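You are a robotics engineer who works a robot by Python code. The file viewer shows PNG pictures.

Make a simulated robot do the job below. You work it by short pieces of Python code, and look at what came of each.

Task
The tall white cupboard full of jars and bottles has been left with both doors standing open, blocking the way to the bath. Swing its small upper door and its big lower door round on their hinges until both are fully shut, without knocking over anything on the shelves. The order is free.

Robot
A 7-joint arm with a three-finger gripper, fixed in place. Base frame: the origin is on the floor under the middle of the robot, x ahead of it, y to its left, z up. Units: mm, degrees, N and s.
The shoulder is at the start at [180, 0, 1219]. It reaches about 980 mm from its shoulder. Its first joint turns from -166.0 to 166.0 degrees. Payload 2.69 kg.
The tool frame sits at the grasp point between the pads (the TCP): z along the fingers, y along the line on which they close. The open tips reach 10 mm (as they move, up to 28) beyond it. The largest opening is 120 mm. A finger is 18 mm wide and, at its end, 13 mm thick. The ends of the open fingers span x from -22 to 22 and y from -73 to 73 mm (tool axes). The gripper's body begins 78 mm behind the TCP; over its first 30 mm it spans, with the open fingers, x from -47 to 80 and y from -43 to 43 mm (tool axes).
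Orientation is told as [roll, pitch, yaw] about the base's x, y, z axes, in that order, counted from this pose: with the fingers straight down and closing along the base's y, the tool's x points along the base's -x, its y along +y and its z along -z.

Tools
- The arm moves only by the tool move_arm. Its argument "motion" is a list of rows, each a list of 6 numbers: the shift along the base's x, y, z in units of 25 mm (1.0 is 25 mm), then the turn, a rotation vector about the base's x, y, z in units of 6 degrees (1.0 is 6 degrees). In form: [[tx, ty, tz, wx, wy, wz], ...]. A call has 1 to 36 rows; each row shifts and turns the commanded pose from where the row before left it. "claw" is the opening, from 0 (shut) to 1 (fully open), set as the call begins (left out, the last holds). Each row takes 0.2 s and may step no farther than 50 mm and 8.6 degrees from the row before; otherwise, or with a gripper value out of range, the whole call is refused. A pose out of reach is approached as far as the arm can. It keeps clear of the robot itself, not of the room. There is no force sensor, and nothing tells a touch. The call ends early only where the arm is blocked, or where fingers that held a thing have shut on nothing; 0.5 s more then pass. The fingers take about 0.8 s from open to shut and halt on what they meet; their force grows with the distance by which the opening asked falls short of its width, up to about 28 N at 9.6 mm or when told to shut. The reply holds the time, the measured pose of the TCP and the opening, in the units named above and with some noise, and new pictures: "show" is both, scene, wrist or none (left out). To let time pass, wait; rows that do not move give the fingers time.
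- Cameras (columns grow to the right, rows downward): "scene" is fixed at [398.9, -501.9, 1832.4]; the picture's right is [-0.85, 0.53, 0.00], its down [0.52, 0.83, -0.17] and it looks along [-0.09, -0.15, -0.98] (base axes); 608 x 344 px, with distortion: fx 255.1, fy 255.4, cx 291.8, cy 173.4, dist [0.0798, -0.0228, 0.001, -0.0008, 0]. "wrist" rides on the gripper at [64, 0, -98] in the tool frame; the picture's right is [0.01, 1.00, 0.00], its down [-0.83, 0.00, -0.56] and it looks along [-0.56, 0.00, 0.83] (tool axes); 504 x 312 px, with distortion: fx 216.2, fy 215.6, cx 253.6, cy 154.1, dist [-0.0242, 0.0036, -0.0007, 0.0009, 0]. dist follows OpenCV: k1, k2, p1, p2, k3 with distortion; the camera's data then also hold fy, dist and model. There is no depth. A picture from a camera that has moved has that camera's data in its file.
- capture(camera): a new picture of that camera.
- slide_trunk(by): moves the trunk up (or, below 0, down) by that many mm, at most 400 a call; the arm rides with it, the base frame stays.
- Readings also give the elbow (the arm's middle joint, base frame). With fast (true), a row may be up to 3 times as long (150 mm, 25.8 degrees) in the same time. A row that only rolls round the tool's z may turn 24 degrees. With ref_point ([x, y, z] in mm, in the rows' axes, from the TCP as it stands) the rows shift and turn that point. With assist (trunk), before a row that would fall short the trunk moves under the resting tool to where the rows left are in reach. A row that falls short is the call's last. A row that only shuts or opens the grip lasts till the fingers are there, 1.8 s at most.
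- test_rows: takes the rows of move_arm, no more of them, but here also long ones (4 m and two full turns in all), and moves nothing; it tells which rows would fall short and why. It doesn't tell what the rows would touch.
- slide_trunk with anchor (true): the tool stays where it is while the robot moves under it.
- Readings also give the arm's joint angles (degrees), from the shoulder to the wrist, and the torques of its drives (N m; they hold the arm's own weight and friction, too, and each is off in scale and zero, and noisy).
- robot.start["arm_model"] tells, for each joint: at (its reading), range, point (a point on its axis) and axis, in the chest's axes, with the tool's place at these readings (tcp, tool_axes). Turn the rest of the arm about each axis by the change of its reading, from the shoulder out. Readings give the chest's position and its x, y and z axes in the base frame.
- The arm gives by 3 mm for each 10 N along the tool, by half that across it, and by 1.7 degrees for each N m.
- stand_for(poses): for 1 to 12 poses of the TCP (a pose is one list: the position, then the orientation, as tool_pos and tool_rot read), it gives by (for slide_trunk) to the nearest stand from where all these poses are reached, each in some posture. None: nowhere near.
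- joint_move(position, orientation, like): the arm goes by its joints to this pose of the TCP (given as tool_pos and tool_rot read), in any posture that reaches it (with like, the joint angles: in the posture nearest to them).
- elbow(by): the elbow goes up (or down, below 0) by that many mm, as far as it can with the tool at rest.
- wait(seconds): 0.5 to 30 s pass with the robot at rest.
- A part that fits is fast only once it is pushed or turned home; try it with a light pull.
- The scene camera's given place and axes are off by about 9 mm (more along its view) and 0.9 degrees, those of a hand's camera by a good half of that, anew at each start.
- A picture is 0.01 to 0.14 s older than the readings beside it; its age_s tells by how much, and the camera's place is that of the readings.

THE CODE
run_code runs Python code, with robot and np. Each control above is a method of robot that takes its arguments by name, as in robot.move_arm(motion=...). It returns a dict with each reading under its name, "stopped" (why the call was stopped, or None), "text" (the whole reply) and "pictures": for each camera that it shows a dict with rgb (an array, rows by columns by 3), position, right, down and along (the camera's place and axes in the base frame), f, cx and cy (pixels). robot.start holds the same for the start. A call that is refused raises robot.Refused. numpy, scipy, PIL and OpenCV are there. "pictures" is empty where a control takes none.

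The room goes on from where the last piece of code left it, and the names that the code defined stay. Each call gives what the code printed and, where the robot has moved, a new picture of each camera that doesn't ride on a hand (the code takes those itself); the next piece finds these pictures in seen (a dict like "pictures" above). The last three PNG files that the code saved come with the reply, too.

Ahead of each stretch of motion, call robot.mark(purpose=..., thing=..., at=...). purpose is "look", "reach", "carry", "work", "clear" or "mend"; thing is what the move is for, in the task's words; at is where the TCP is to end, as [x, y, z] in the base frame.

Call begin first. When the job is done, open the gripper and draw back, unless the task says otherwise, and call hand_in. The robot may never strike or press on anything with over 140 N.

Request:
begin()

```text
The code runs in /workdir/runs/start0.
time: 0.0
tool_pos: [121.1, -412.3, 1423.9]
tool_rot: [-0.1, 0.1, -0.1]
gripper_width: 119.7
joint angles: [98.6, 4.7, 0.5, 82.9, 0.0, 92.4, -98.2]
joint torques: [0.32, -13.04, -0.06, -8.2, -0.05, 0.02, -0.05]
elbow: [170.6, -68.8, 1605.6]
trunk travel left (down, up): [-516.0, 70.0]
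chest position: [180.4, 0.3, 1219.5]
chest axes: [[1.0, 0.0002, -0.0001], [-0.0002, 1.0, 0.0004], [0.0001, -0.0004, 1.0]]
at 0 s; pictures: scene
```

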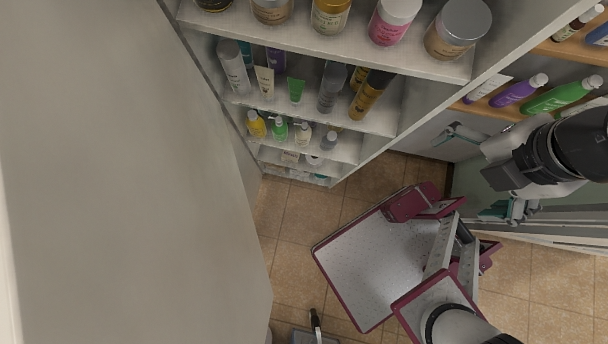

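```python
from PIL import Image
import json
print({k:(v if k!='pictures' else list(v.keys())) for k,v in robot.start.items()})
s=robot.capture(camera='scene'); w=robot.capture(camera='wrist')
def save(p,name,k=2):
    im=Image.fromarray(p['rgb']); im=im.resize((im.width*k,im.height*k),Image.LANCZOS); im.save(name)
ps=s['pictures']['scene']; pw=w['pictures']['wrist']
save(ps,'scene0.png',3); save(pw,'wrist0.png',3)
for p in (ps,pw): print({k:v for k,v in p.items() if k!='rgb'})
```

```text
{'stopped': None, 'text': 'time: 0.0\ntool_pos: [121.1, -412.3, 1423.9]\ntool_rot: [-0.1, 0.1, -0.1]\ngripper_width: 119.7\njoint angles: [98.6, 4.7, 0.5, 82.9, 0.0, 92.4, -98.2]\njoint torques: [0.32, -13.04, -0.06, -8.2, -0.05, 0.02, -0.05]\nelbow: [170.6, -68.8, 1605.6]\ntrunk travel left (down, up): [-516.0, 70.0]\nchest position: [180.4, 0.3, 1219.5]\nchest axes: [[1.0, 0.0002, -0.0001], [-0.0002, 1.0, 0.0004], [0.0001, -0.0004, 1.0]]', 'time': 0.0, 'tool_pos': [121.1, -412.3, 1423.9], 'tool_rot': [-0.1, 0.1, -0.1], 'gripper_width': 119.7, 'joint angles': [98.6, 4.7, 0.5, 82.9, 0.0, 92.4, -98.2], 'joint torques': [0.32, -13.04, -0.06, -8.2, -0.05, 0.02, -0.05], 'elbow': [170.6, -68.8, 1605.6], 'trunk travel left (down, up)': [-516.0, 70.0], 'chest position': [180.4, 0.3, 1219.5], 'chest axes': [[1.0, 0.0002, -0.0001], [-0.0002, 1.0, 0.0004], [0.0001, -0.0004, 1.0]], 'pictures': ['scene', 'wrist'], 'arm_model': {'at': [98.61, 4.71, 0.45, 82.92, -0.05, 92.36, -98.17], 'range': [[-164.0, 164.0], [-84.0, 118.0], [-147.0, 147.0], [2.0, 147.0], [-164.0, 164.0], [-115.0, 115.0], [-172.0, 172.0]], 'point': [[-0.1, 0.5, -156.6], [-0.1, 0.5, 1.2], [-1.5, -9.0, 118.5], [-10.4, -69.2, 389.0], [-25.9, -177.7, 432.1], [-59.5, -411.6, 442.0], [-59.5, -411.6, 372.0]], 'axis': [[0.0001, -0.0004, -1.0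], [0.9887, -0.1497, 0.0001], [-0.0124, -0.0808, 0.9967], [0.9899, -0.1419, 0.0008], [-0.1418, -0.989, 0.0417], [0.9899, -0.1419, -0.0001], [-0.0002, -0.0004, -1.0]], 'slides': [False, False, False, False, False, False, False], 'tcp': [-59.5, -411.7, 206.6], 'tool_axes': [[-1.0, -0.0002, 0.0002], [-0.0002, 1.0, -0.0004], [-0.0002, -0.0004, -1.0]]}}
{'position': array([ 398.9, -501.9, 1832.4]), 'right': array([-0.8475,  0.5307,  0.    ]), 'down': array([ 0.5227,  0.8347, -0.1734]), 'along': array([-0.092 , -0.1469, -0.9849]), 'f': 255.1, 'cx': 291.8, 'cy': 173.4, 'fy': 255.4, 'dist': array([ 0.0798, -0.0228,  0.001 , -0.0008,  0.    ]), 'model': 'radial', 'age_s': 0.044}
{'position': array([  55.8, -413.2, 1520.3]), 'right': array([-6.5e-03,  1.0e+00,  2.0e-04]), 'down': array([0.8303, 0.0052, 0.5573]), 'along': array([ 0.5573,  0.0038, -0.8303]), 'f': 216.2, 'cx': 253.6, 'cy': 154.1, 'fy': 215.6, 'dist': array([-0.0242,  0.0036, -0.0007,  0.0009,  0.    ]), 'model': 'radial', 'age_s': 0.03}
at 0 s; pictures: scene0.png, wrist0.png
```

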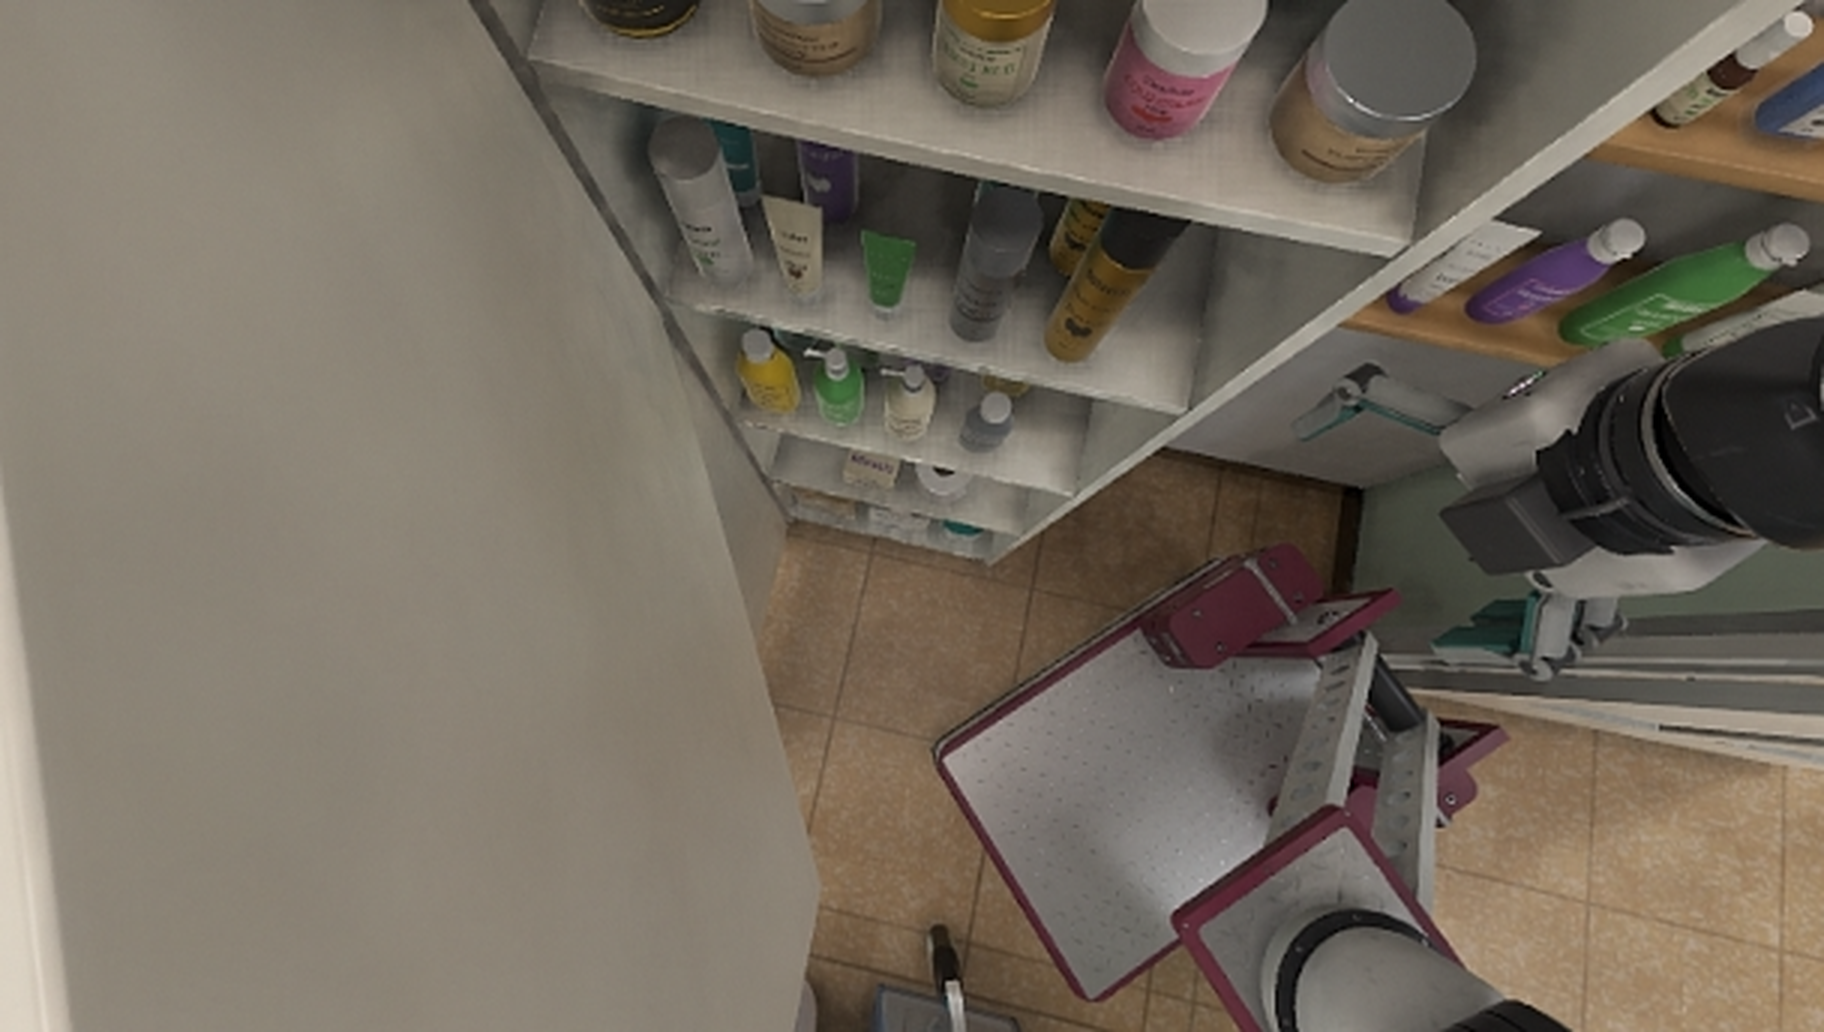

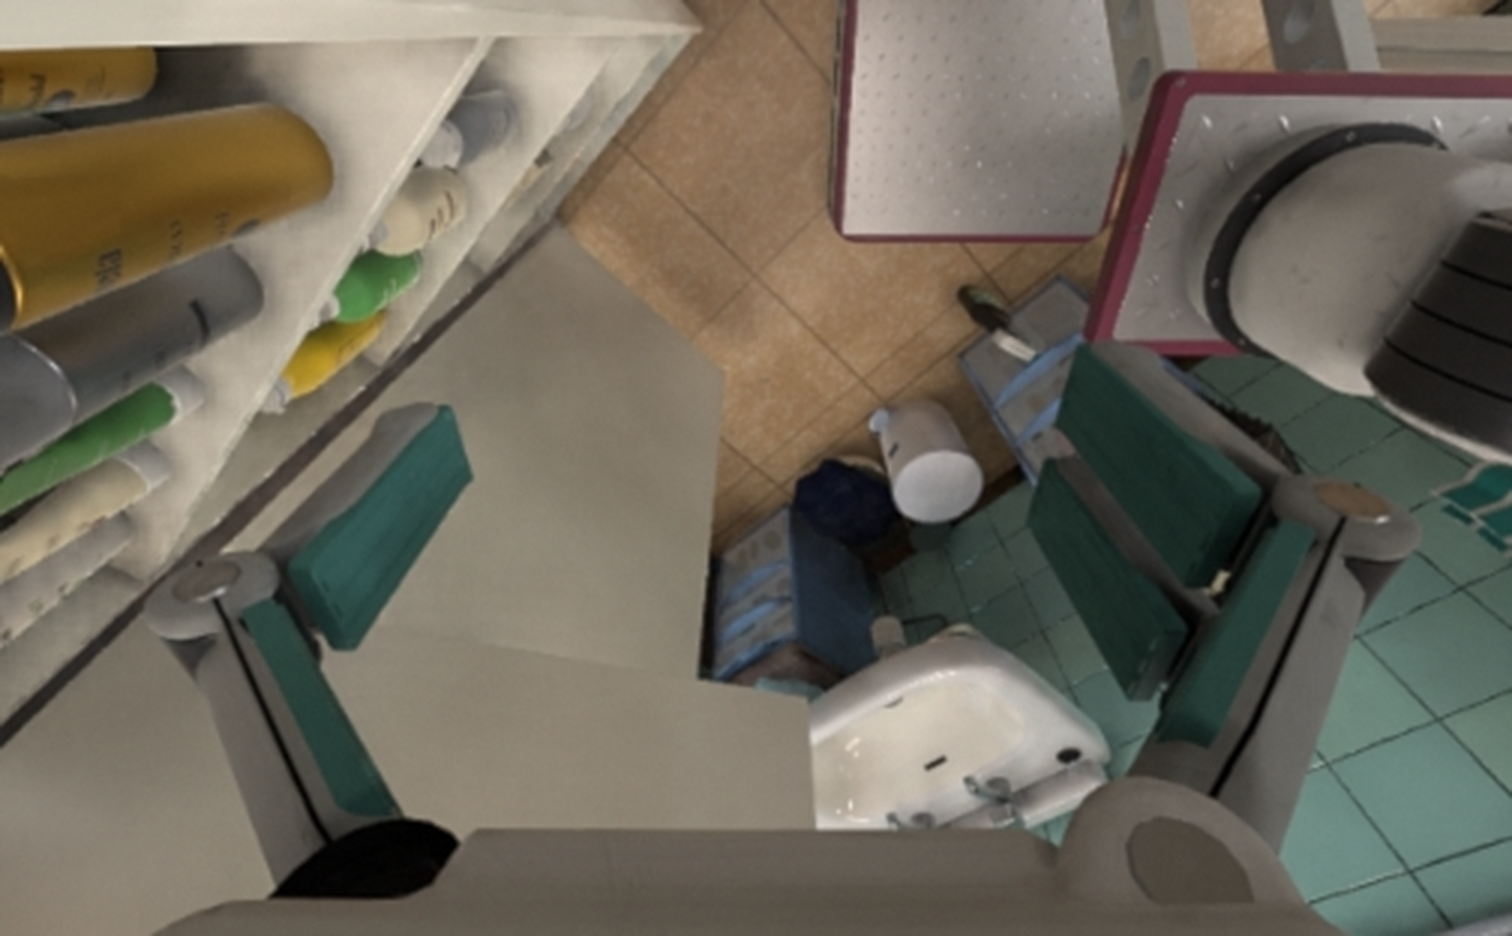

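```python
import cv2
def K(p): return np.array([[p['f'],0,p['cx']],[0,p['fy'],p['cy']],[0,0,1.]])
def Rm(p):
    R=np.array([p['right'],p['down'],p['along']],float)
    U,_,Vt=np.linalg.svd(R); return U@Vt
def ray(p,u,v):
    n=cv2.undistortPoints(np.array([[[u,v]]],float),K(p),np.array(p['dist'],float))[0,0]
    d=Rm(p).T@np.array([n[0],n[1],1.]); return np.array(p['position'],float),d/np.linalg.norm(d)
def proj(p,X):
    X=np.atleast_2d(np.array(X,float)); c=(X-p['position'])@Rm(p).T
    return cv2.projectPoints(c,np.zeros(3),np.zeros(3),K(p),np.array(p['dist'],float))[0][:,0]
def onz(p,u,v,z):
    o,d=ray(p,u,v); return o+d*(z-o[2])/d[2]
def tri(*obs):
    A=np.zeros((3,3));b=np.zeros(3);rs=[]
    for p,u,v in obs:
        o,d=ray(p,u,v);M=np.eye(3)-np.outer(d,d);A+=M;b+=M@o;rs.append((o,M))
    X=np.linalg.solve(A,b); return X.round(1),[round(float(np.linalg.norm(M@(X-o))),1) for o,M in rs]
def c3(u,v): return ((u+.5)/3-.5,(v+.5)/3-.5)
print('cup front near bottom',tri((ps,*c3(990,563)),(pw,*c3(700,30))))
print('hinge bottom',tri((ps,*c3(790,522)),(pw,*c3(560,218))))
print('upper door corner',tri((ps,*c3(820,885)),(pw,*c3(808,700))))
print('shelf near corner',tri((ps,*c3(1075,495)),(pw,*c3(490,40))),tri((ps,*c3(1187,412)),(pw,*c3(490,40))))
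print('shelf far corner',tri((ps,*c3(668,300)),(pw,*c3(165,565))))
print('base corner',tri((ps,*c3(938,755)),(pw,*c3(838,238))),tri((ps,*c3(1090,1000)),(pw,*c3(1105,238))))
for z in (0,30,60,100): print(z,onz(pw,*c3(724,372),z),onz(pw,*c3(560,218),z),onz(pw,*c3(700,30),z))
def crop(p,box,name,k=6,gain=None):
    a=p['rgb'][box[1]:box[3],box[0]:box[2]].astype(float)
    if gain:
        lo,hi=np.percentile(a,[gain,100-gain]); a=np.clip((a-lo)/(hi-lo)*255,0,255)
    im=Image.fromarray(a.astype(np.uint8)); im.resize((im.width*k,im.height*k),Image.BICUBIC).save(name)
crop(ps,(0,0,304,344),'a.png',4,2)
crop(pw,(0,40,300,312),'b.png',5,2)
```

```text
cup front near bottom (array([  50. , -539.8,   -8.9]), [4.6, 4.6])
hinge bottom (array([ 409.7, -879. ,  -11.6]), [8.7, 8.7])
upper door corner (array([ 530.5, -373.4, 1175.1]), [2.7, 2.7])
shelf near corner (array([  87.4, -565. ,  996.9]), [41.9, 41.9]) (array([  57.5, -535.2, 1181.3]), [2.1, 2.1])
shelf far corner (array([ 392.8, -874.7, 1161.4]), [6.2, 6.2])
base corner (array([ 396.9, -264.9,  206.8]), [5.0, 5.0]) (array([389. , 251.3, 223.2]), [10.8, 10.8])
0 [ 792.40144118 -505.64178649    0.        ] [ 409.70704537 -867.07294395    0.        ] [  51.39388621 -534.59541773    0.        ]
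30 [ 777.86612366 -503.81763758   30.        ] [ 402.72341624 -858.116693     30.        ] [  51.48083182 -532.19992833   30.        ]
60 [ 763.33080613 -501.99348866   60.        ] [ 395.73978712 -849.16044205   60.        ] [  51.56777743 -529.80443893   60.        ]
100 [ 743.95038276 -499.56129011  100.        ] [ 386.42828162 -837.21877411  100.        ] [  51.68370491 -526.61045307  100.        ]
at 0 s; pictures: a.png, b.png
```

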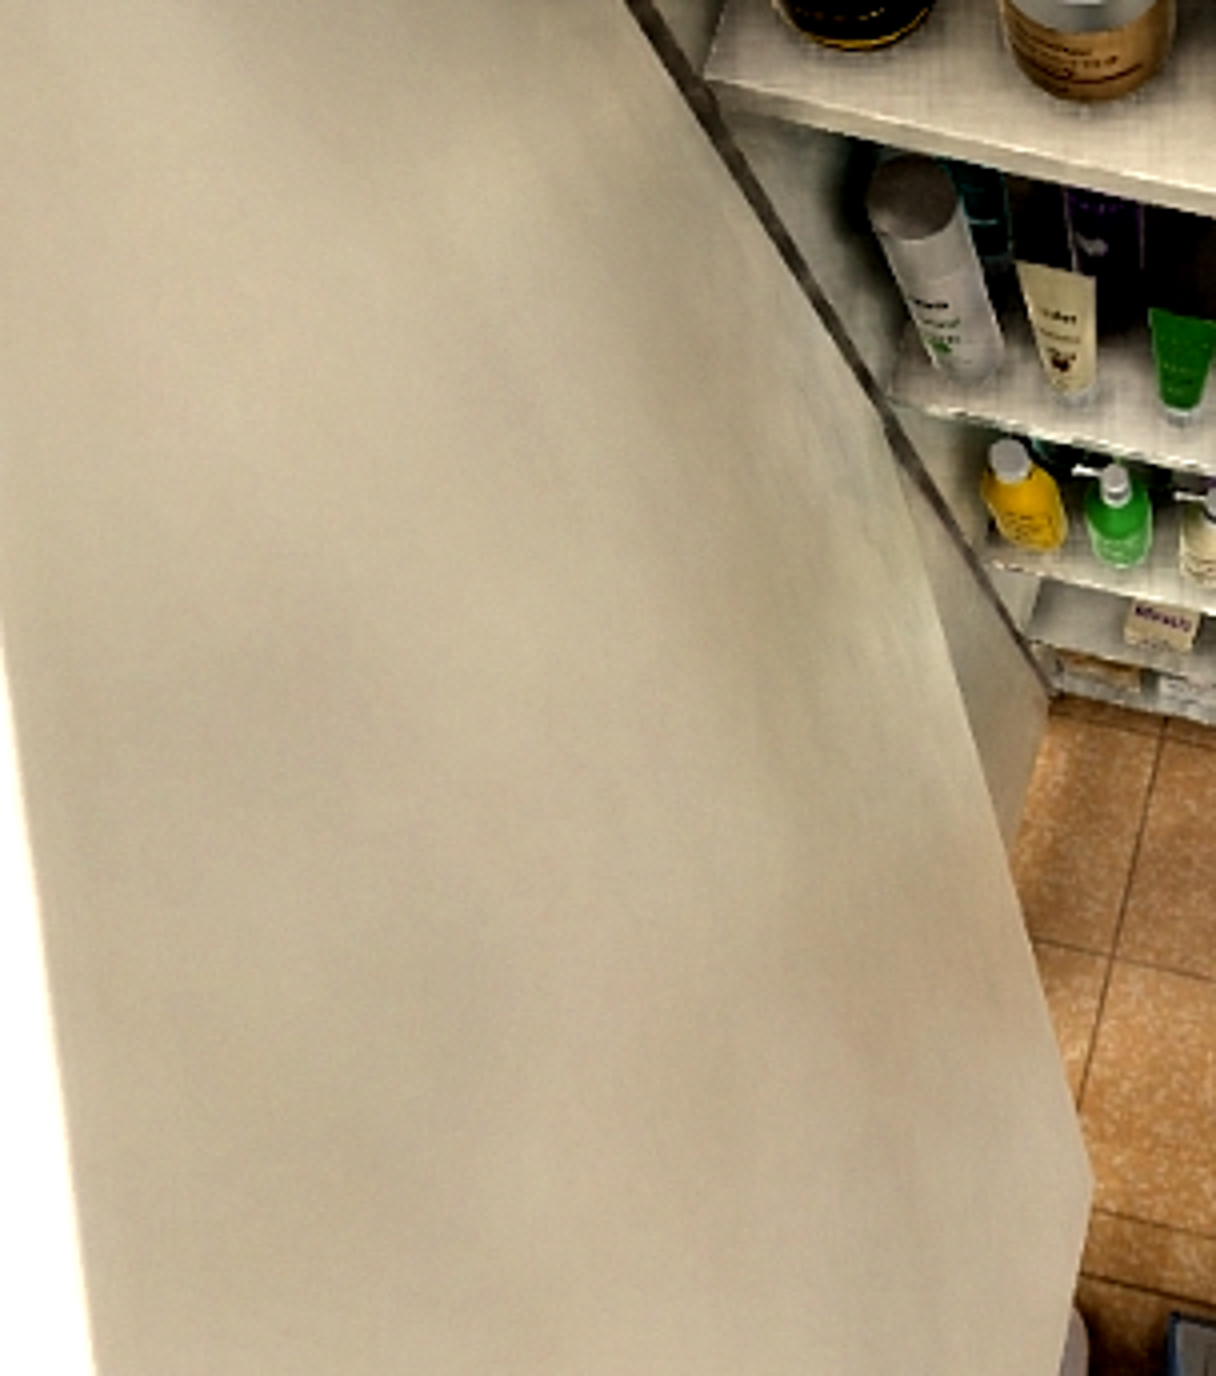

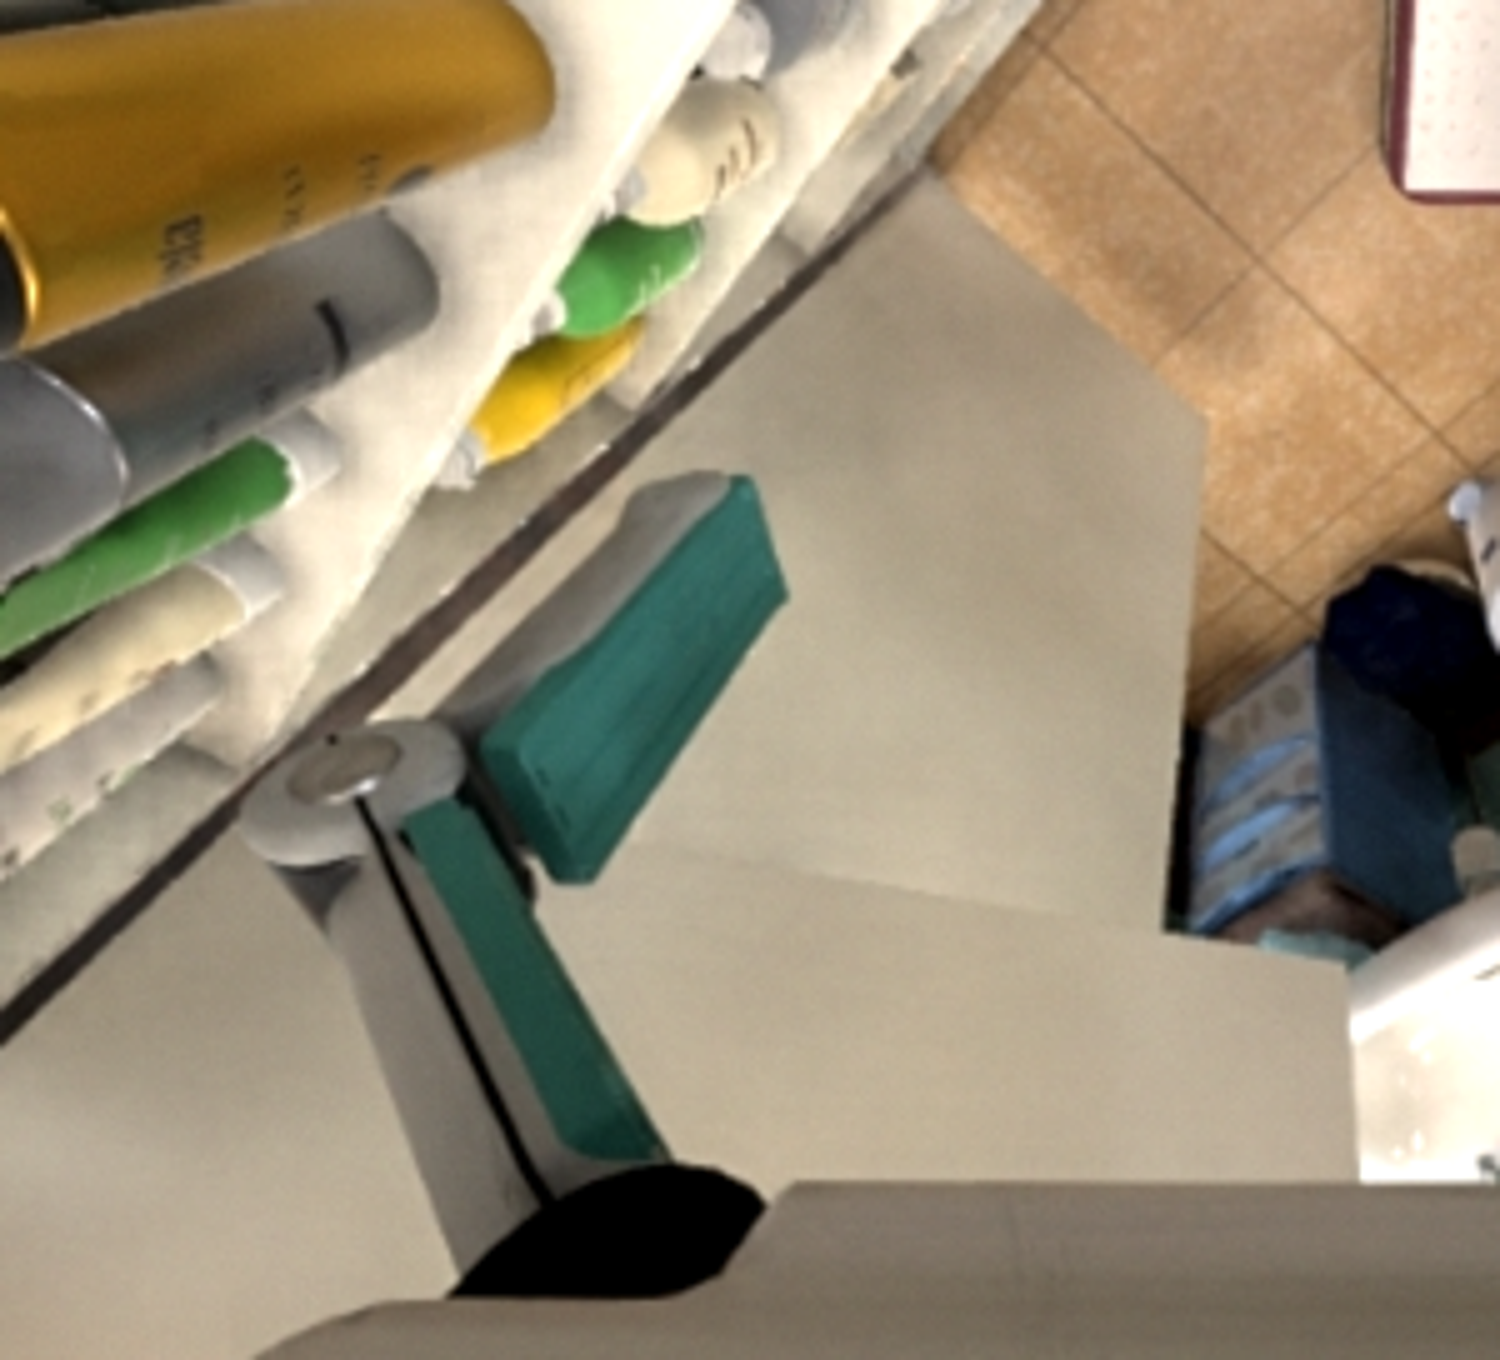

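```python
from scipy.spatial.transform import Rotation as Ro
from scipy.interpolate import CubicSpline, PchipInterpolator
R0=np.diag([-1.,1,-1])
def Rrpy(r): return Ro.from_euler('xyz',r,degrees=True).as_matrix()@R0
def rpy(R): return Ro.from_matrix(R@R0.T).as_euler('xyz',degrees=True)
def Rat(a,t,roll=0):
    a,t=np.radians([a,t]); z=np.array([np.sin(t)*np.cos(a),np.sin(t)*np.sin(a),-np.cos(t)]); x=np.array([np.cos(t)*np.cos(a),np.cos(t)*np.sin(a),np.sin(t)])
    return np.c_[x,np.cross(z,x),z]@Ro.from_euler('z',roll,degrees=True).as_matrix()
def mkrows(p0,Ra,poses):
    rows=[];p=np.array(p0,float);R=Ra
    for q,Q in poses:
        rows.append(list((np.array(q)-p)/25)+list(Ro.from_matrix(Q@R.T).as_rotvec(degrees=True)/6));p=np.array(q,float);R=Q
    rows=np.array(rows); print('rows',len(rows),'max step',np.linalg.norm(rows[:,:3],axis=1).max()*25,np.linalg.norm(rows[:,3:],axis=1).max()*6)
    return rows.round(4).tolist()
am=robot.start['arm_model']
def fk(q,chest):
    T=np.eye(4);pts=[]
    for i in range(7):
        p=np.array(am['point'][i]);ax=np.array(am['axis'][i]);ax=ax/np.linalg.norm(ax)
        pts.append(T[:3,:3]@p+T[:3,3]+chest)
        R=Ro.from_rotvec(ax*np.radians(q[i]-am['at'][i])).as_matrix();M=np.eye(4);M[:3,:3]=R;M[:3,3]=p-R@p;T=T@M
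    return T[:3,:3]@np.array(am['tcp'])+T[:3,3]+chest,T[:3,:3]@np.array(am['tool_axes']).T,np.array(pts)
print('wall',onz(pw,*c3(880,575),0),onz(pw,*c3(1030,475),0),'sink',onz(pw,*c3(812,710),850),onz(pw,*c3(960,640),850),onz(pw,*c3(1110,750),850))
def onplane(p,u,v,P,n):
    o,d=ray(p,u,v);n=np.array(n,float);return o+d*((np.array(P)-o)@n)/(d@n)
th=np.radians(76.5)
print('upper top',onplane(ps,*c3(2,480),[530,-373,0],[np.sin(th),-np.cos(th),0]),onplane(ps,*c3(72,1028),[530,-373,0],[np.sin(th),-np.cos(th),0]))
W=np.array([[121.1,-412.3,1424,180,0],[300,-335,1424,186,4],[470,-222,1424,198,16],[590,-235,1424,216,48],[625,-315,1415,225,70]])
sp=CubicSpline([0,7,13,19,24],W,bc_type='natural')
path1=[(w_[:3],Rat(w_[3],w_[4])) for w_ in sp(np.arange(1,25))]
last=w
print(last['text'])
rows=mkrows(robot.start['tool_pos'],Rrpy(robot.start['tool_rot']),path1)
print(sp(np.arange(1,25)).round(0))
print(robot.test_rows(motion=rows)['text'])
```

```text
wall [1505.42513938  -25.51123624    0.        ] [ 1.11214863e+03  3.62900657e+02 -2.27373675e-13] sink [1006.51040757 -322.59790772  850.        ] [ 830.77410784 -104.61081861  850.        ] [1125.59376642  220.24360062  850.        ]
upper top [ 480.28296138 -580.08636954 1731.98020824] [ 495.71359268 -515.81316451 1732.98296137]
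taken
rows 24 max step 36.02371365539893 6.5552684998823425
[[ 1.460e+02 -4.050e+02  1.424e+03  1.810e+02  0.000e+00]
 [ 1.700e+02 -3.970e+02  1.424e+03  1.810e+02  1.000e+00]
 [ 1.950e+02 -3.880e+02  1.424e+03  1.820e+02  1.000e+00]
 [ 2.200e+02 -3.780e+02  1.424e+03  1.830e+02  2.000e+00]
 [ 2.460e+02 -3.660e+02  1.424e+03  1.840e+02  3.000e+00]
 [ 2.730e+02 -3.520e+02  1.424e+03  1.850e+02  3.000e+00]
 [ 3.000e+02 -3.350e+02  1.424e+03  1.860e+02  4.000e+00]
 [ 3.280e+02 -3.160e+02  1.424e+03  1.870e+02  5.000e+00]
 [ 3.570e+02 -2.940e+02  1.424e+03  1.890e+02  6.000e+00]
 [ 3.860e+02 -2.730e+02  1.424e+03  1.910e+02  8.000e+00]
 [ 4.150e+02 -2.530e+02  1.424e+03  1.930e+02  1.000e+01]
 [ 4.430e+02 -2.350e+02  1.424e+03  1.950e+02  1.200e+01]
 [ 4.700e+02 -2.220e+02  1.424e+03  1.980e+02  1.600e+01]
 [ 4.950e+02 -2.140e+02  1.424e+03  2.010e+02  2.000e+01]
 [ 5.190e+02 -2.100e+02  1.425e+03  2.040e+02  2.600e+01]
 [ 5.410e+02 -2.110e+02  1.425e+03  2.070e+02  3.100e+01]
 [ 5.600e+02 -2.160e+02  1.425e+03  2.100e+02  3.700e+01]
 [ 5.760e+02 -2.240e+02  1.425e+03  2.130e+02  4.300e+01]
 [ 5.900e+02 -2.350e+02  1.424e+03  2.160e+02  4.800e+01]
 [ 6.010e+02 -2.480e+02  1.423e+03  2.180e+02  5.300e+01]
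 [ 6.090e+02 -2.630e+02  1.421e+03  2.200e+02  5.800e+01]
 [ 6.150e+02 -2.800e+02  1.419e+03  2.220e+02  6.200e+01]
 [ 6.200e+02 -2.970e+02  1.417e+03  2.240e+02  6.600e+01]
 [ 6.250e+02 -3.150e+02  1.415e+03  2.250e+02  7.000e+01]]
every row is in reach
at 0 s; pictures: scene
```

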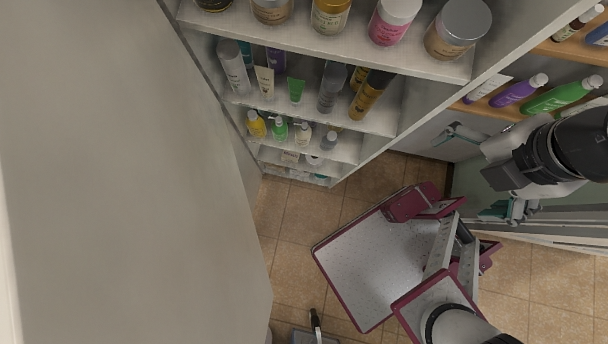

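```python
robot.mark(purpose='reach',thing='small upper door',at=[625,-315,1415])
r1=robot.move_arm(motion=rows[:13],claw=0,show='wrist'); print(r1['text'])
p1=r1['pictures']['wrist']; save(p1,'w1.png',3)
if not r1['stopped']:
    r2=robot.move_arm(motion=rows[13:],show='wrist'); print(r2['text'])
    p2=r2['pictures']['wrist']; save(p2,'w2.png',3)
```

```text
time: 3.9
tool_pos: [468.2, -221.5, 1423.8]
tool_rot: [0.1, 15.8, 18.1]
gripper_width: 0.0
joint angles: [60.4, 3.1, 32.2, 86.7, -13.2, 101.6, -47.6]
joint torques: [0.29, -10.49, 0.82, -7.73, -0.32, 0.34, -0.04]
elbow: [221.5, -36.1, 1607.0]
joints allow a turn about the tool's z of: [220.0, -120.0]
trunk travel left (down, up): [-516.0, 70.0]
chest position: [180.7, 0.7, 1219.5]
chest axes: [[1.0, 0.0, -0.0003], [0.0, 1.0, 0.0001], [0.0003, -0.0001, 1.0]]
time: 6.8
tool_pos: [625.5, -315.4, 1414.9]
tool_rot: [1.3, 70.0, 46.0]
gripper_width: 0.0
joint angles: [4.2, 39.4, -21.3, 59.4, -52.8, 108.7, -75.8]
joint torques: [0.71, -24.04, -2.67, -7.45, -1.65, 0.42, -0.01]
elbow: [453.5, -34.5, 1498.5]
joints allow a turn about the tool's z of: [300.0, -100.0]
trunk travel left (down, up): [-516.0, 70.0]
chest position: [180.5, 0.7, 1219.9]
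chest axes: [[1.0, 0.0001, -0.0006], [-0.0001, 1.0, 0.0001], [0.0006, -0.0001, 1.0]]
at 7 s; pictures: scene, w1.png, w2.png
```

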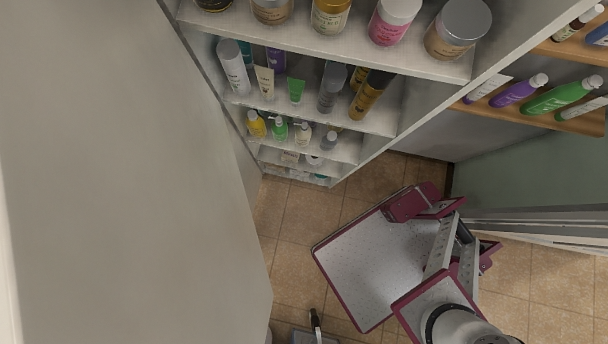

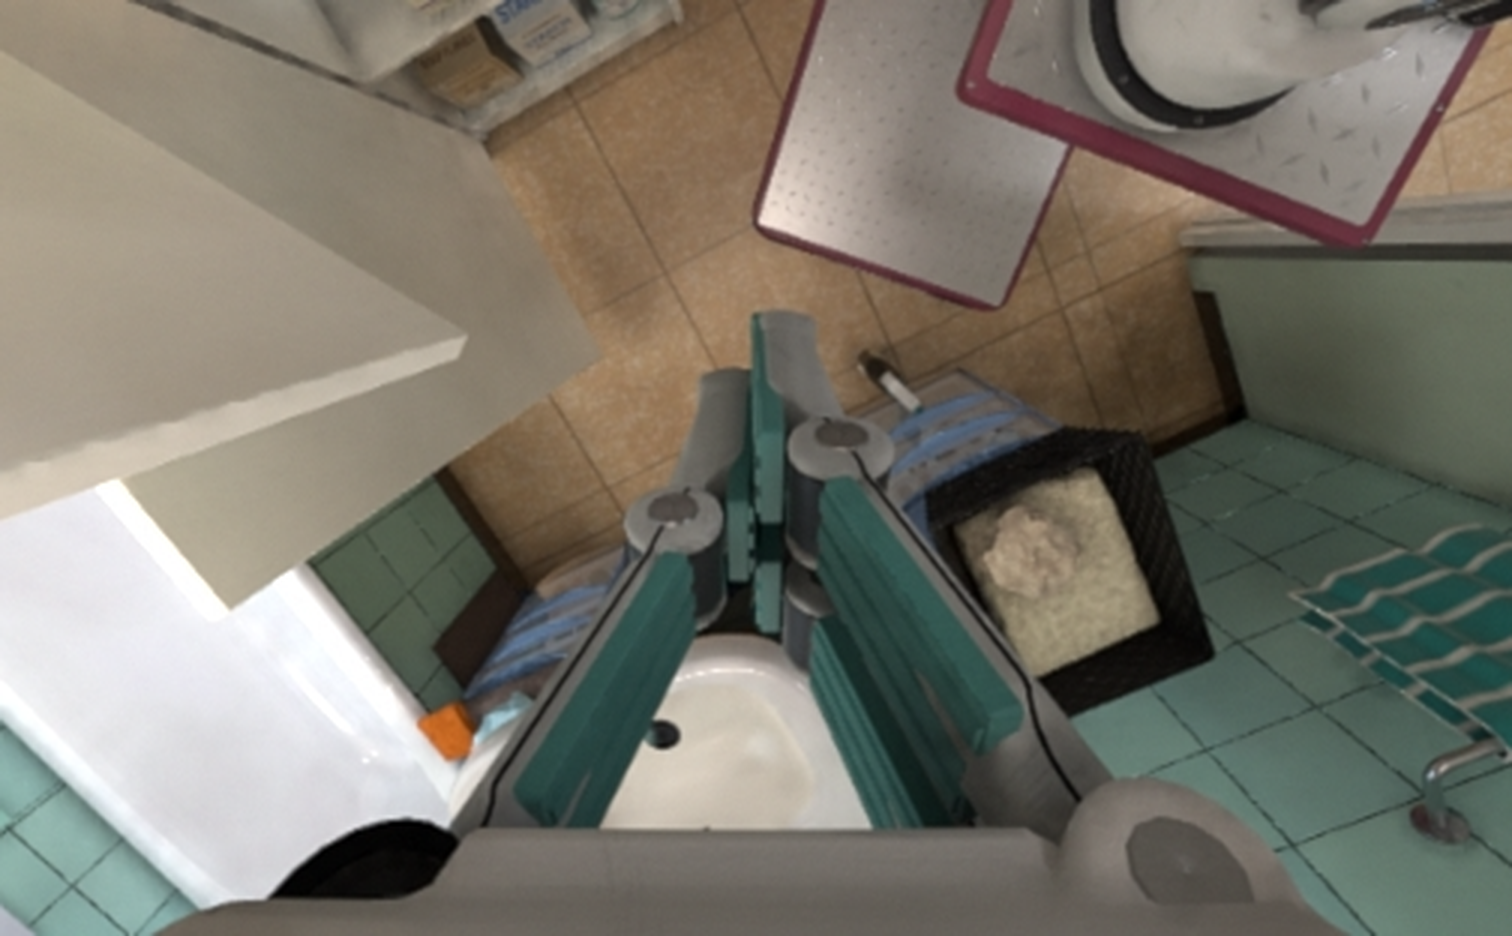

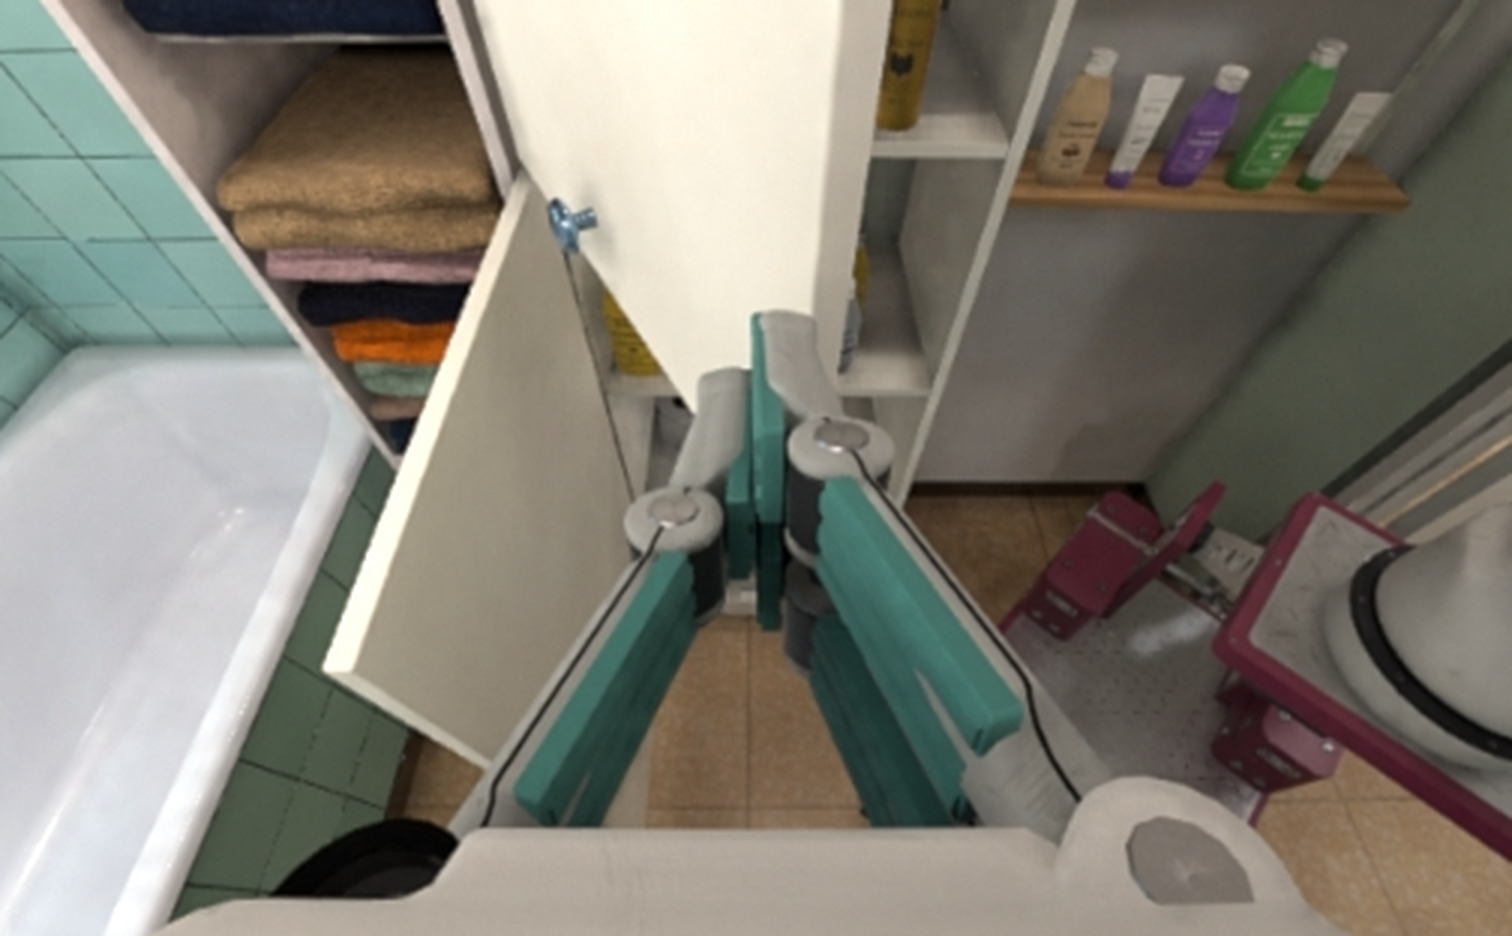

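```python
print('U inner corner',tri((pw,*c3(808,700)),(p1,*c3(467,337))),tri((ps,*c3(820,885)),(pw,*c3(808,700)),(p1,*c3(467,337))))
print('L top inner',tri((p1,*c3(231,611)),(p2,*c3(347,673))),'outer',tri((p1,*c3(218,620)),(p2,*c3(323,668))))
print('L bottom inner',tri((pw,*c3(724,372)),(p1,*c3(601,358))))
print('shelf near',tri((pw,*c3(480,40)),(p2,*c3(1008,143))),tri((ps,*c3(1187,408)),(pw,*c3(480,40)),(p2,*c3(1008,143))))
print('hinge bottom',tri((pw,*c3(560,218)),(p1,*c3(483,143))))
for z in (1160,1170,1180): print(z,onz(p2,*c3(527,183),z),onz(p2,*c3(515,183),z),onz(p2,*c3(520,160),z),onz(p2,*c3(695,412),z),onz(p1,*c3(459,358),z),onz(p1,*c3(0,52),z))
crop(p2,(130,0,250,110),'a.png',10)
crop(p2,(260,0,380,180),'b.png',8)
crop(pw,(120,0,260,90),'c.png',10,1)
```

```text
U inner corner (array([ 526.4, -371.2, 1178.9]), [0.1, 0.1]) (array([ 529. , -373.3, 1175.7]), [3.1, 2.6, 1.8])
L top inner (array([ 746.1, -487.2, 1179. ]), [2.3, 2.3]) outer (array([ 752.5, -493.5, 1183.4]), [3.7, 3.7])
L bottom inner (array([ 762.4, -502.8,   63.2]), [1.1, 1.1])
shelf near (array([  58.6, -535.3, 1189.4]), [0.5, 0.5]) (array([  57.9, -537.1, 1188.3]), [2.5, 1.9, 1.1])
hinge bottom (array([ 404.2, -860.6,   27.4]), [1.7, 1.7])
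1160 [ 412.65972467 -847.98956863 1160.        ] [ 421.05122625 -856.30004635 1160.        ] [ 393.94058125 -890.11875124 1160.        ] [ 492.04806975 -509.87987431 1160.        ] [ 544.75125966 -380.9128512  1160.        ] [ 462.17361054 -639.64767601 1160.        ]
1170 [ 420.14799815 -831.35849912 1170.        ] [ 428.29933082 -839.43112687 1170.        ] [ 401.96460583 -872.28192378 1170.        ] [ 497.26420971 -502.92567069 1170.        ] [ 541.83500276 -376.97899877 1170.        ] [ 461.45356771 -628.83257824 1170.        ]
1180 [ 427.63627163 -814.72742961 1180.        ] [ 435.5474354 -822.5622074 1180.       ] [ 409.98863041 -854.44509633 1180.        ] [ 502.48034967 -495.97146708 1180.        ] [ 538.91874585 -373.04514634 1180.        ] [ 460.73352488 -618.01748048 1180.        ]
at 7 s; pictures: a.png, b.png, c.png
```

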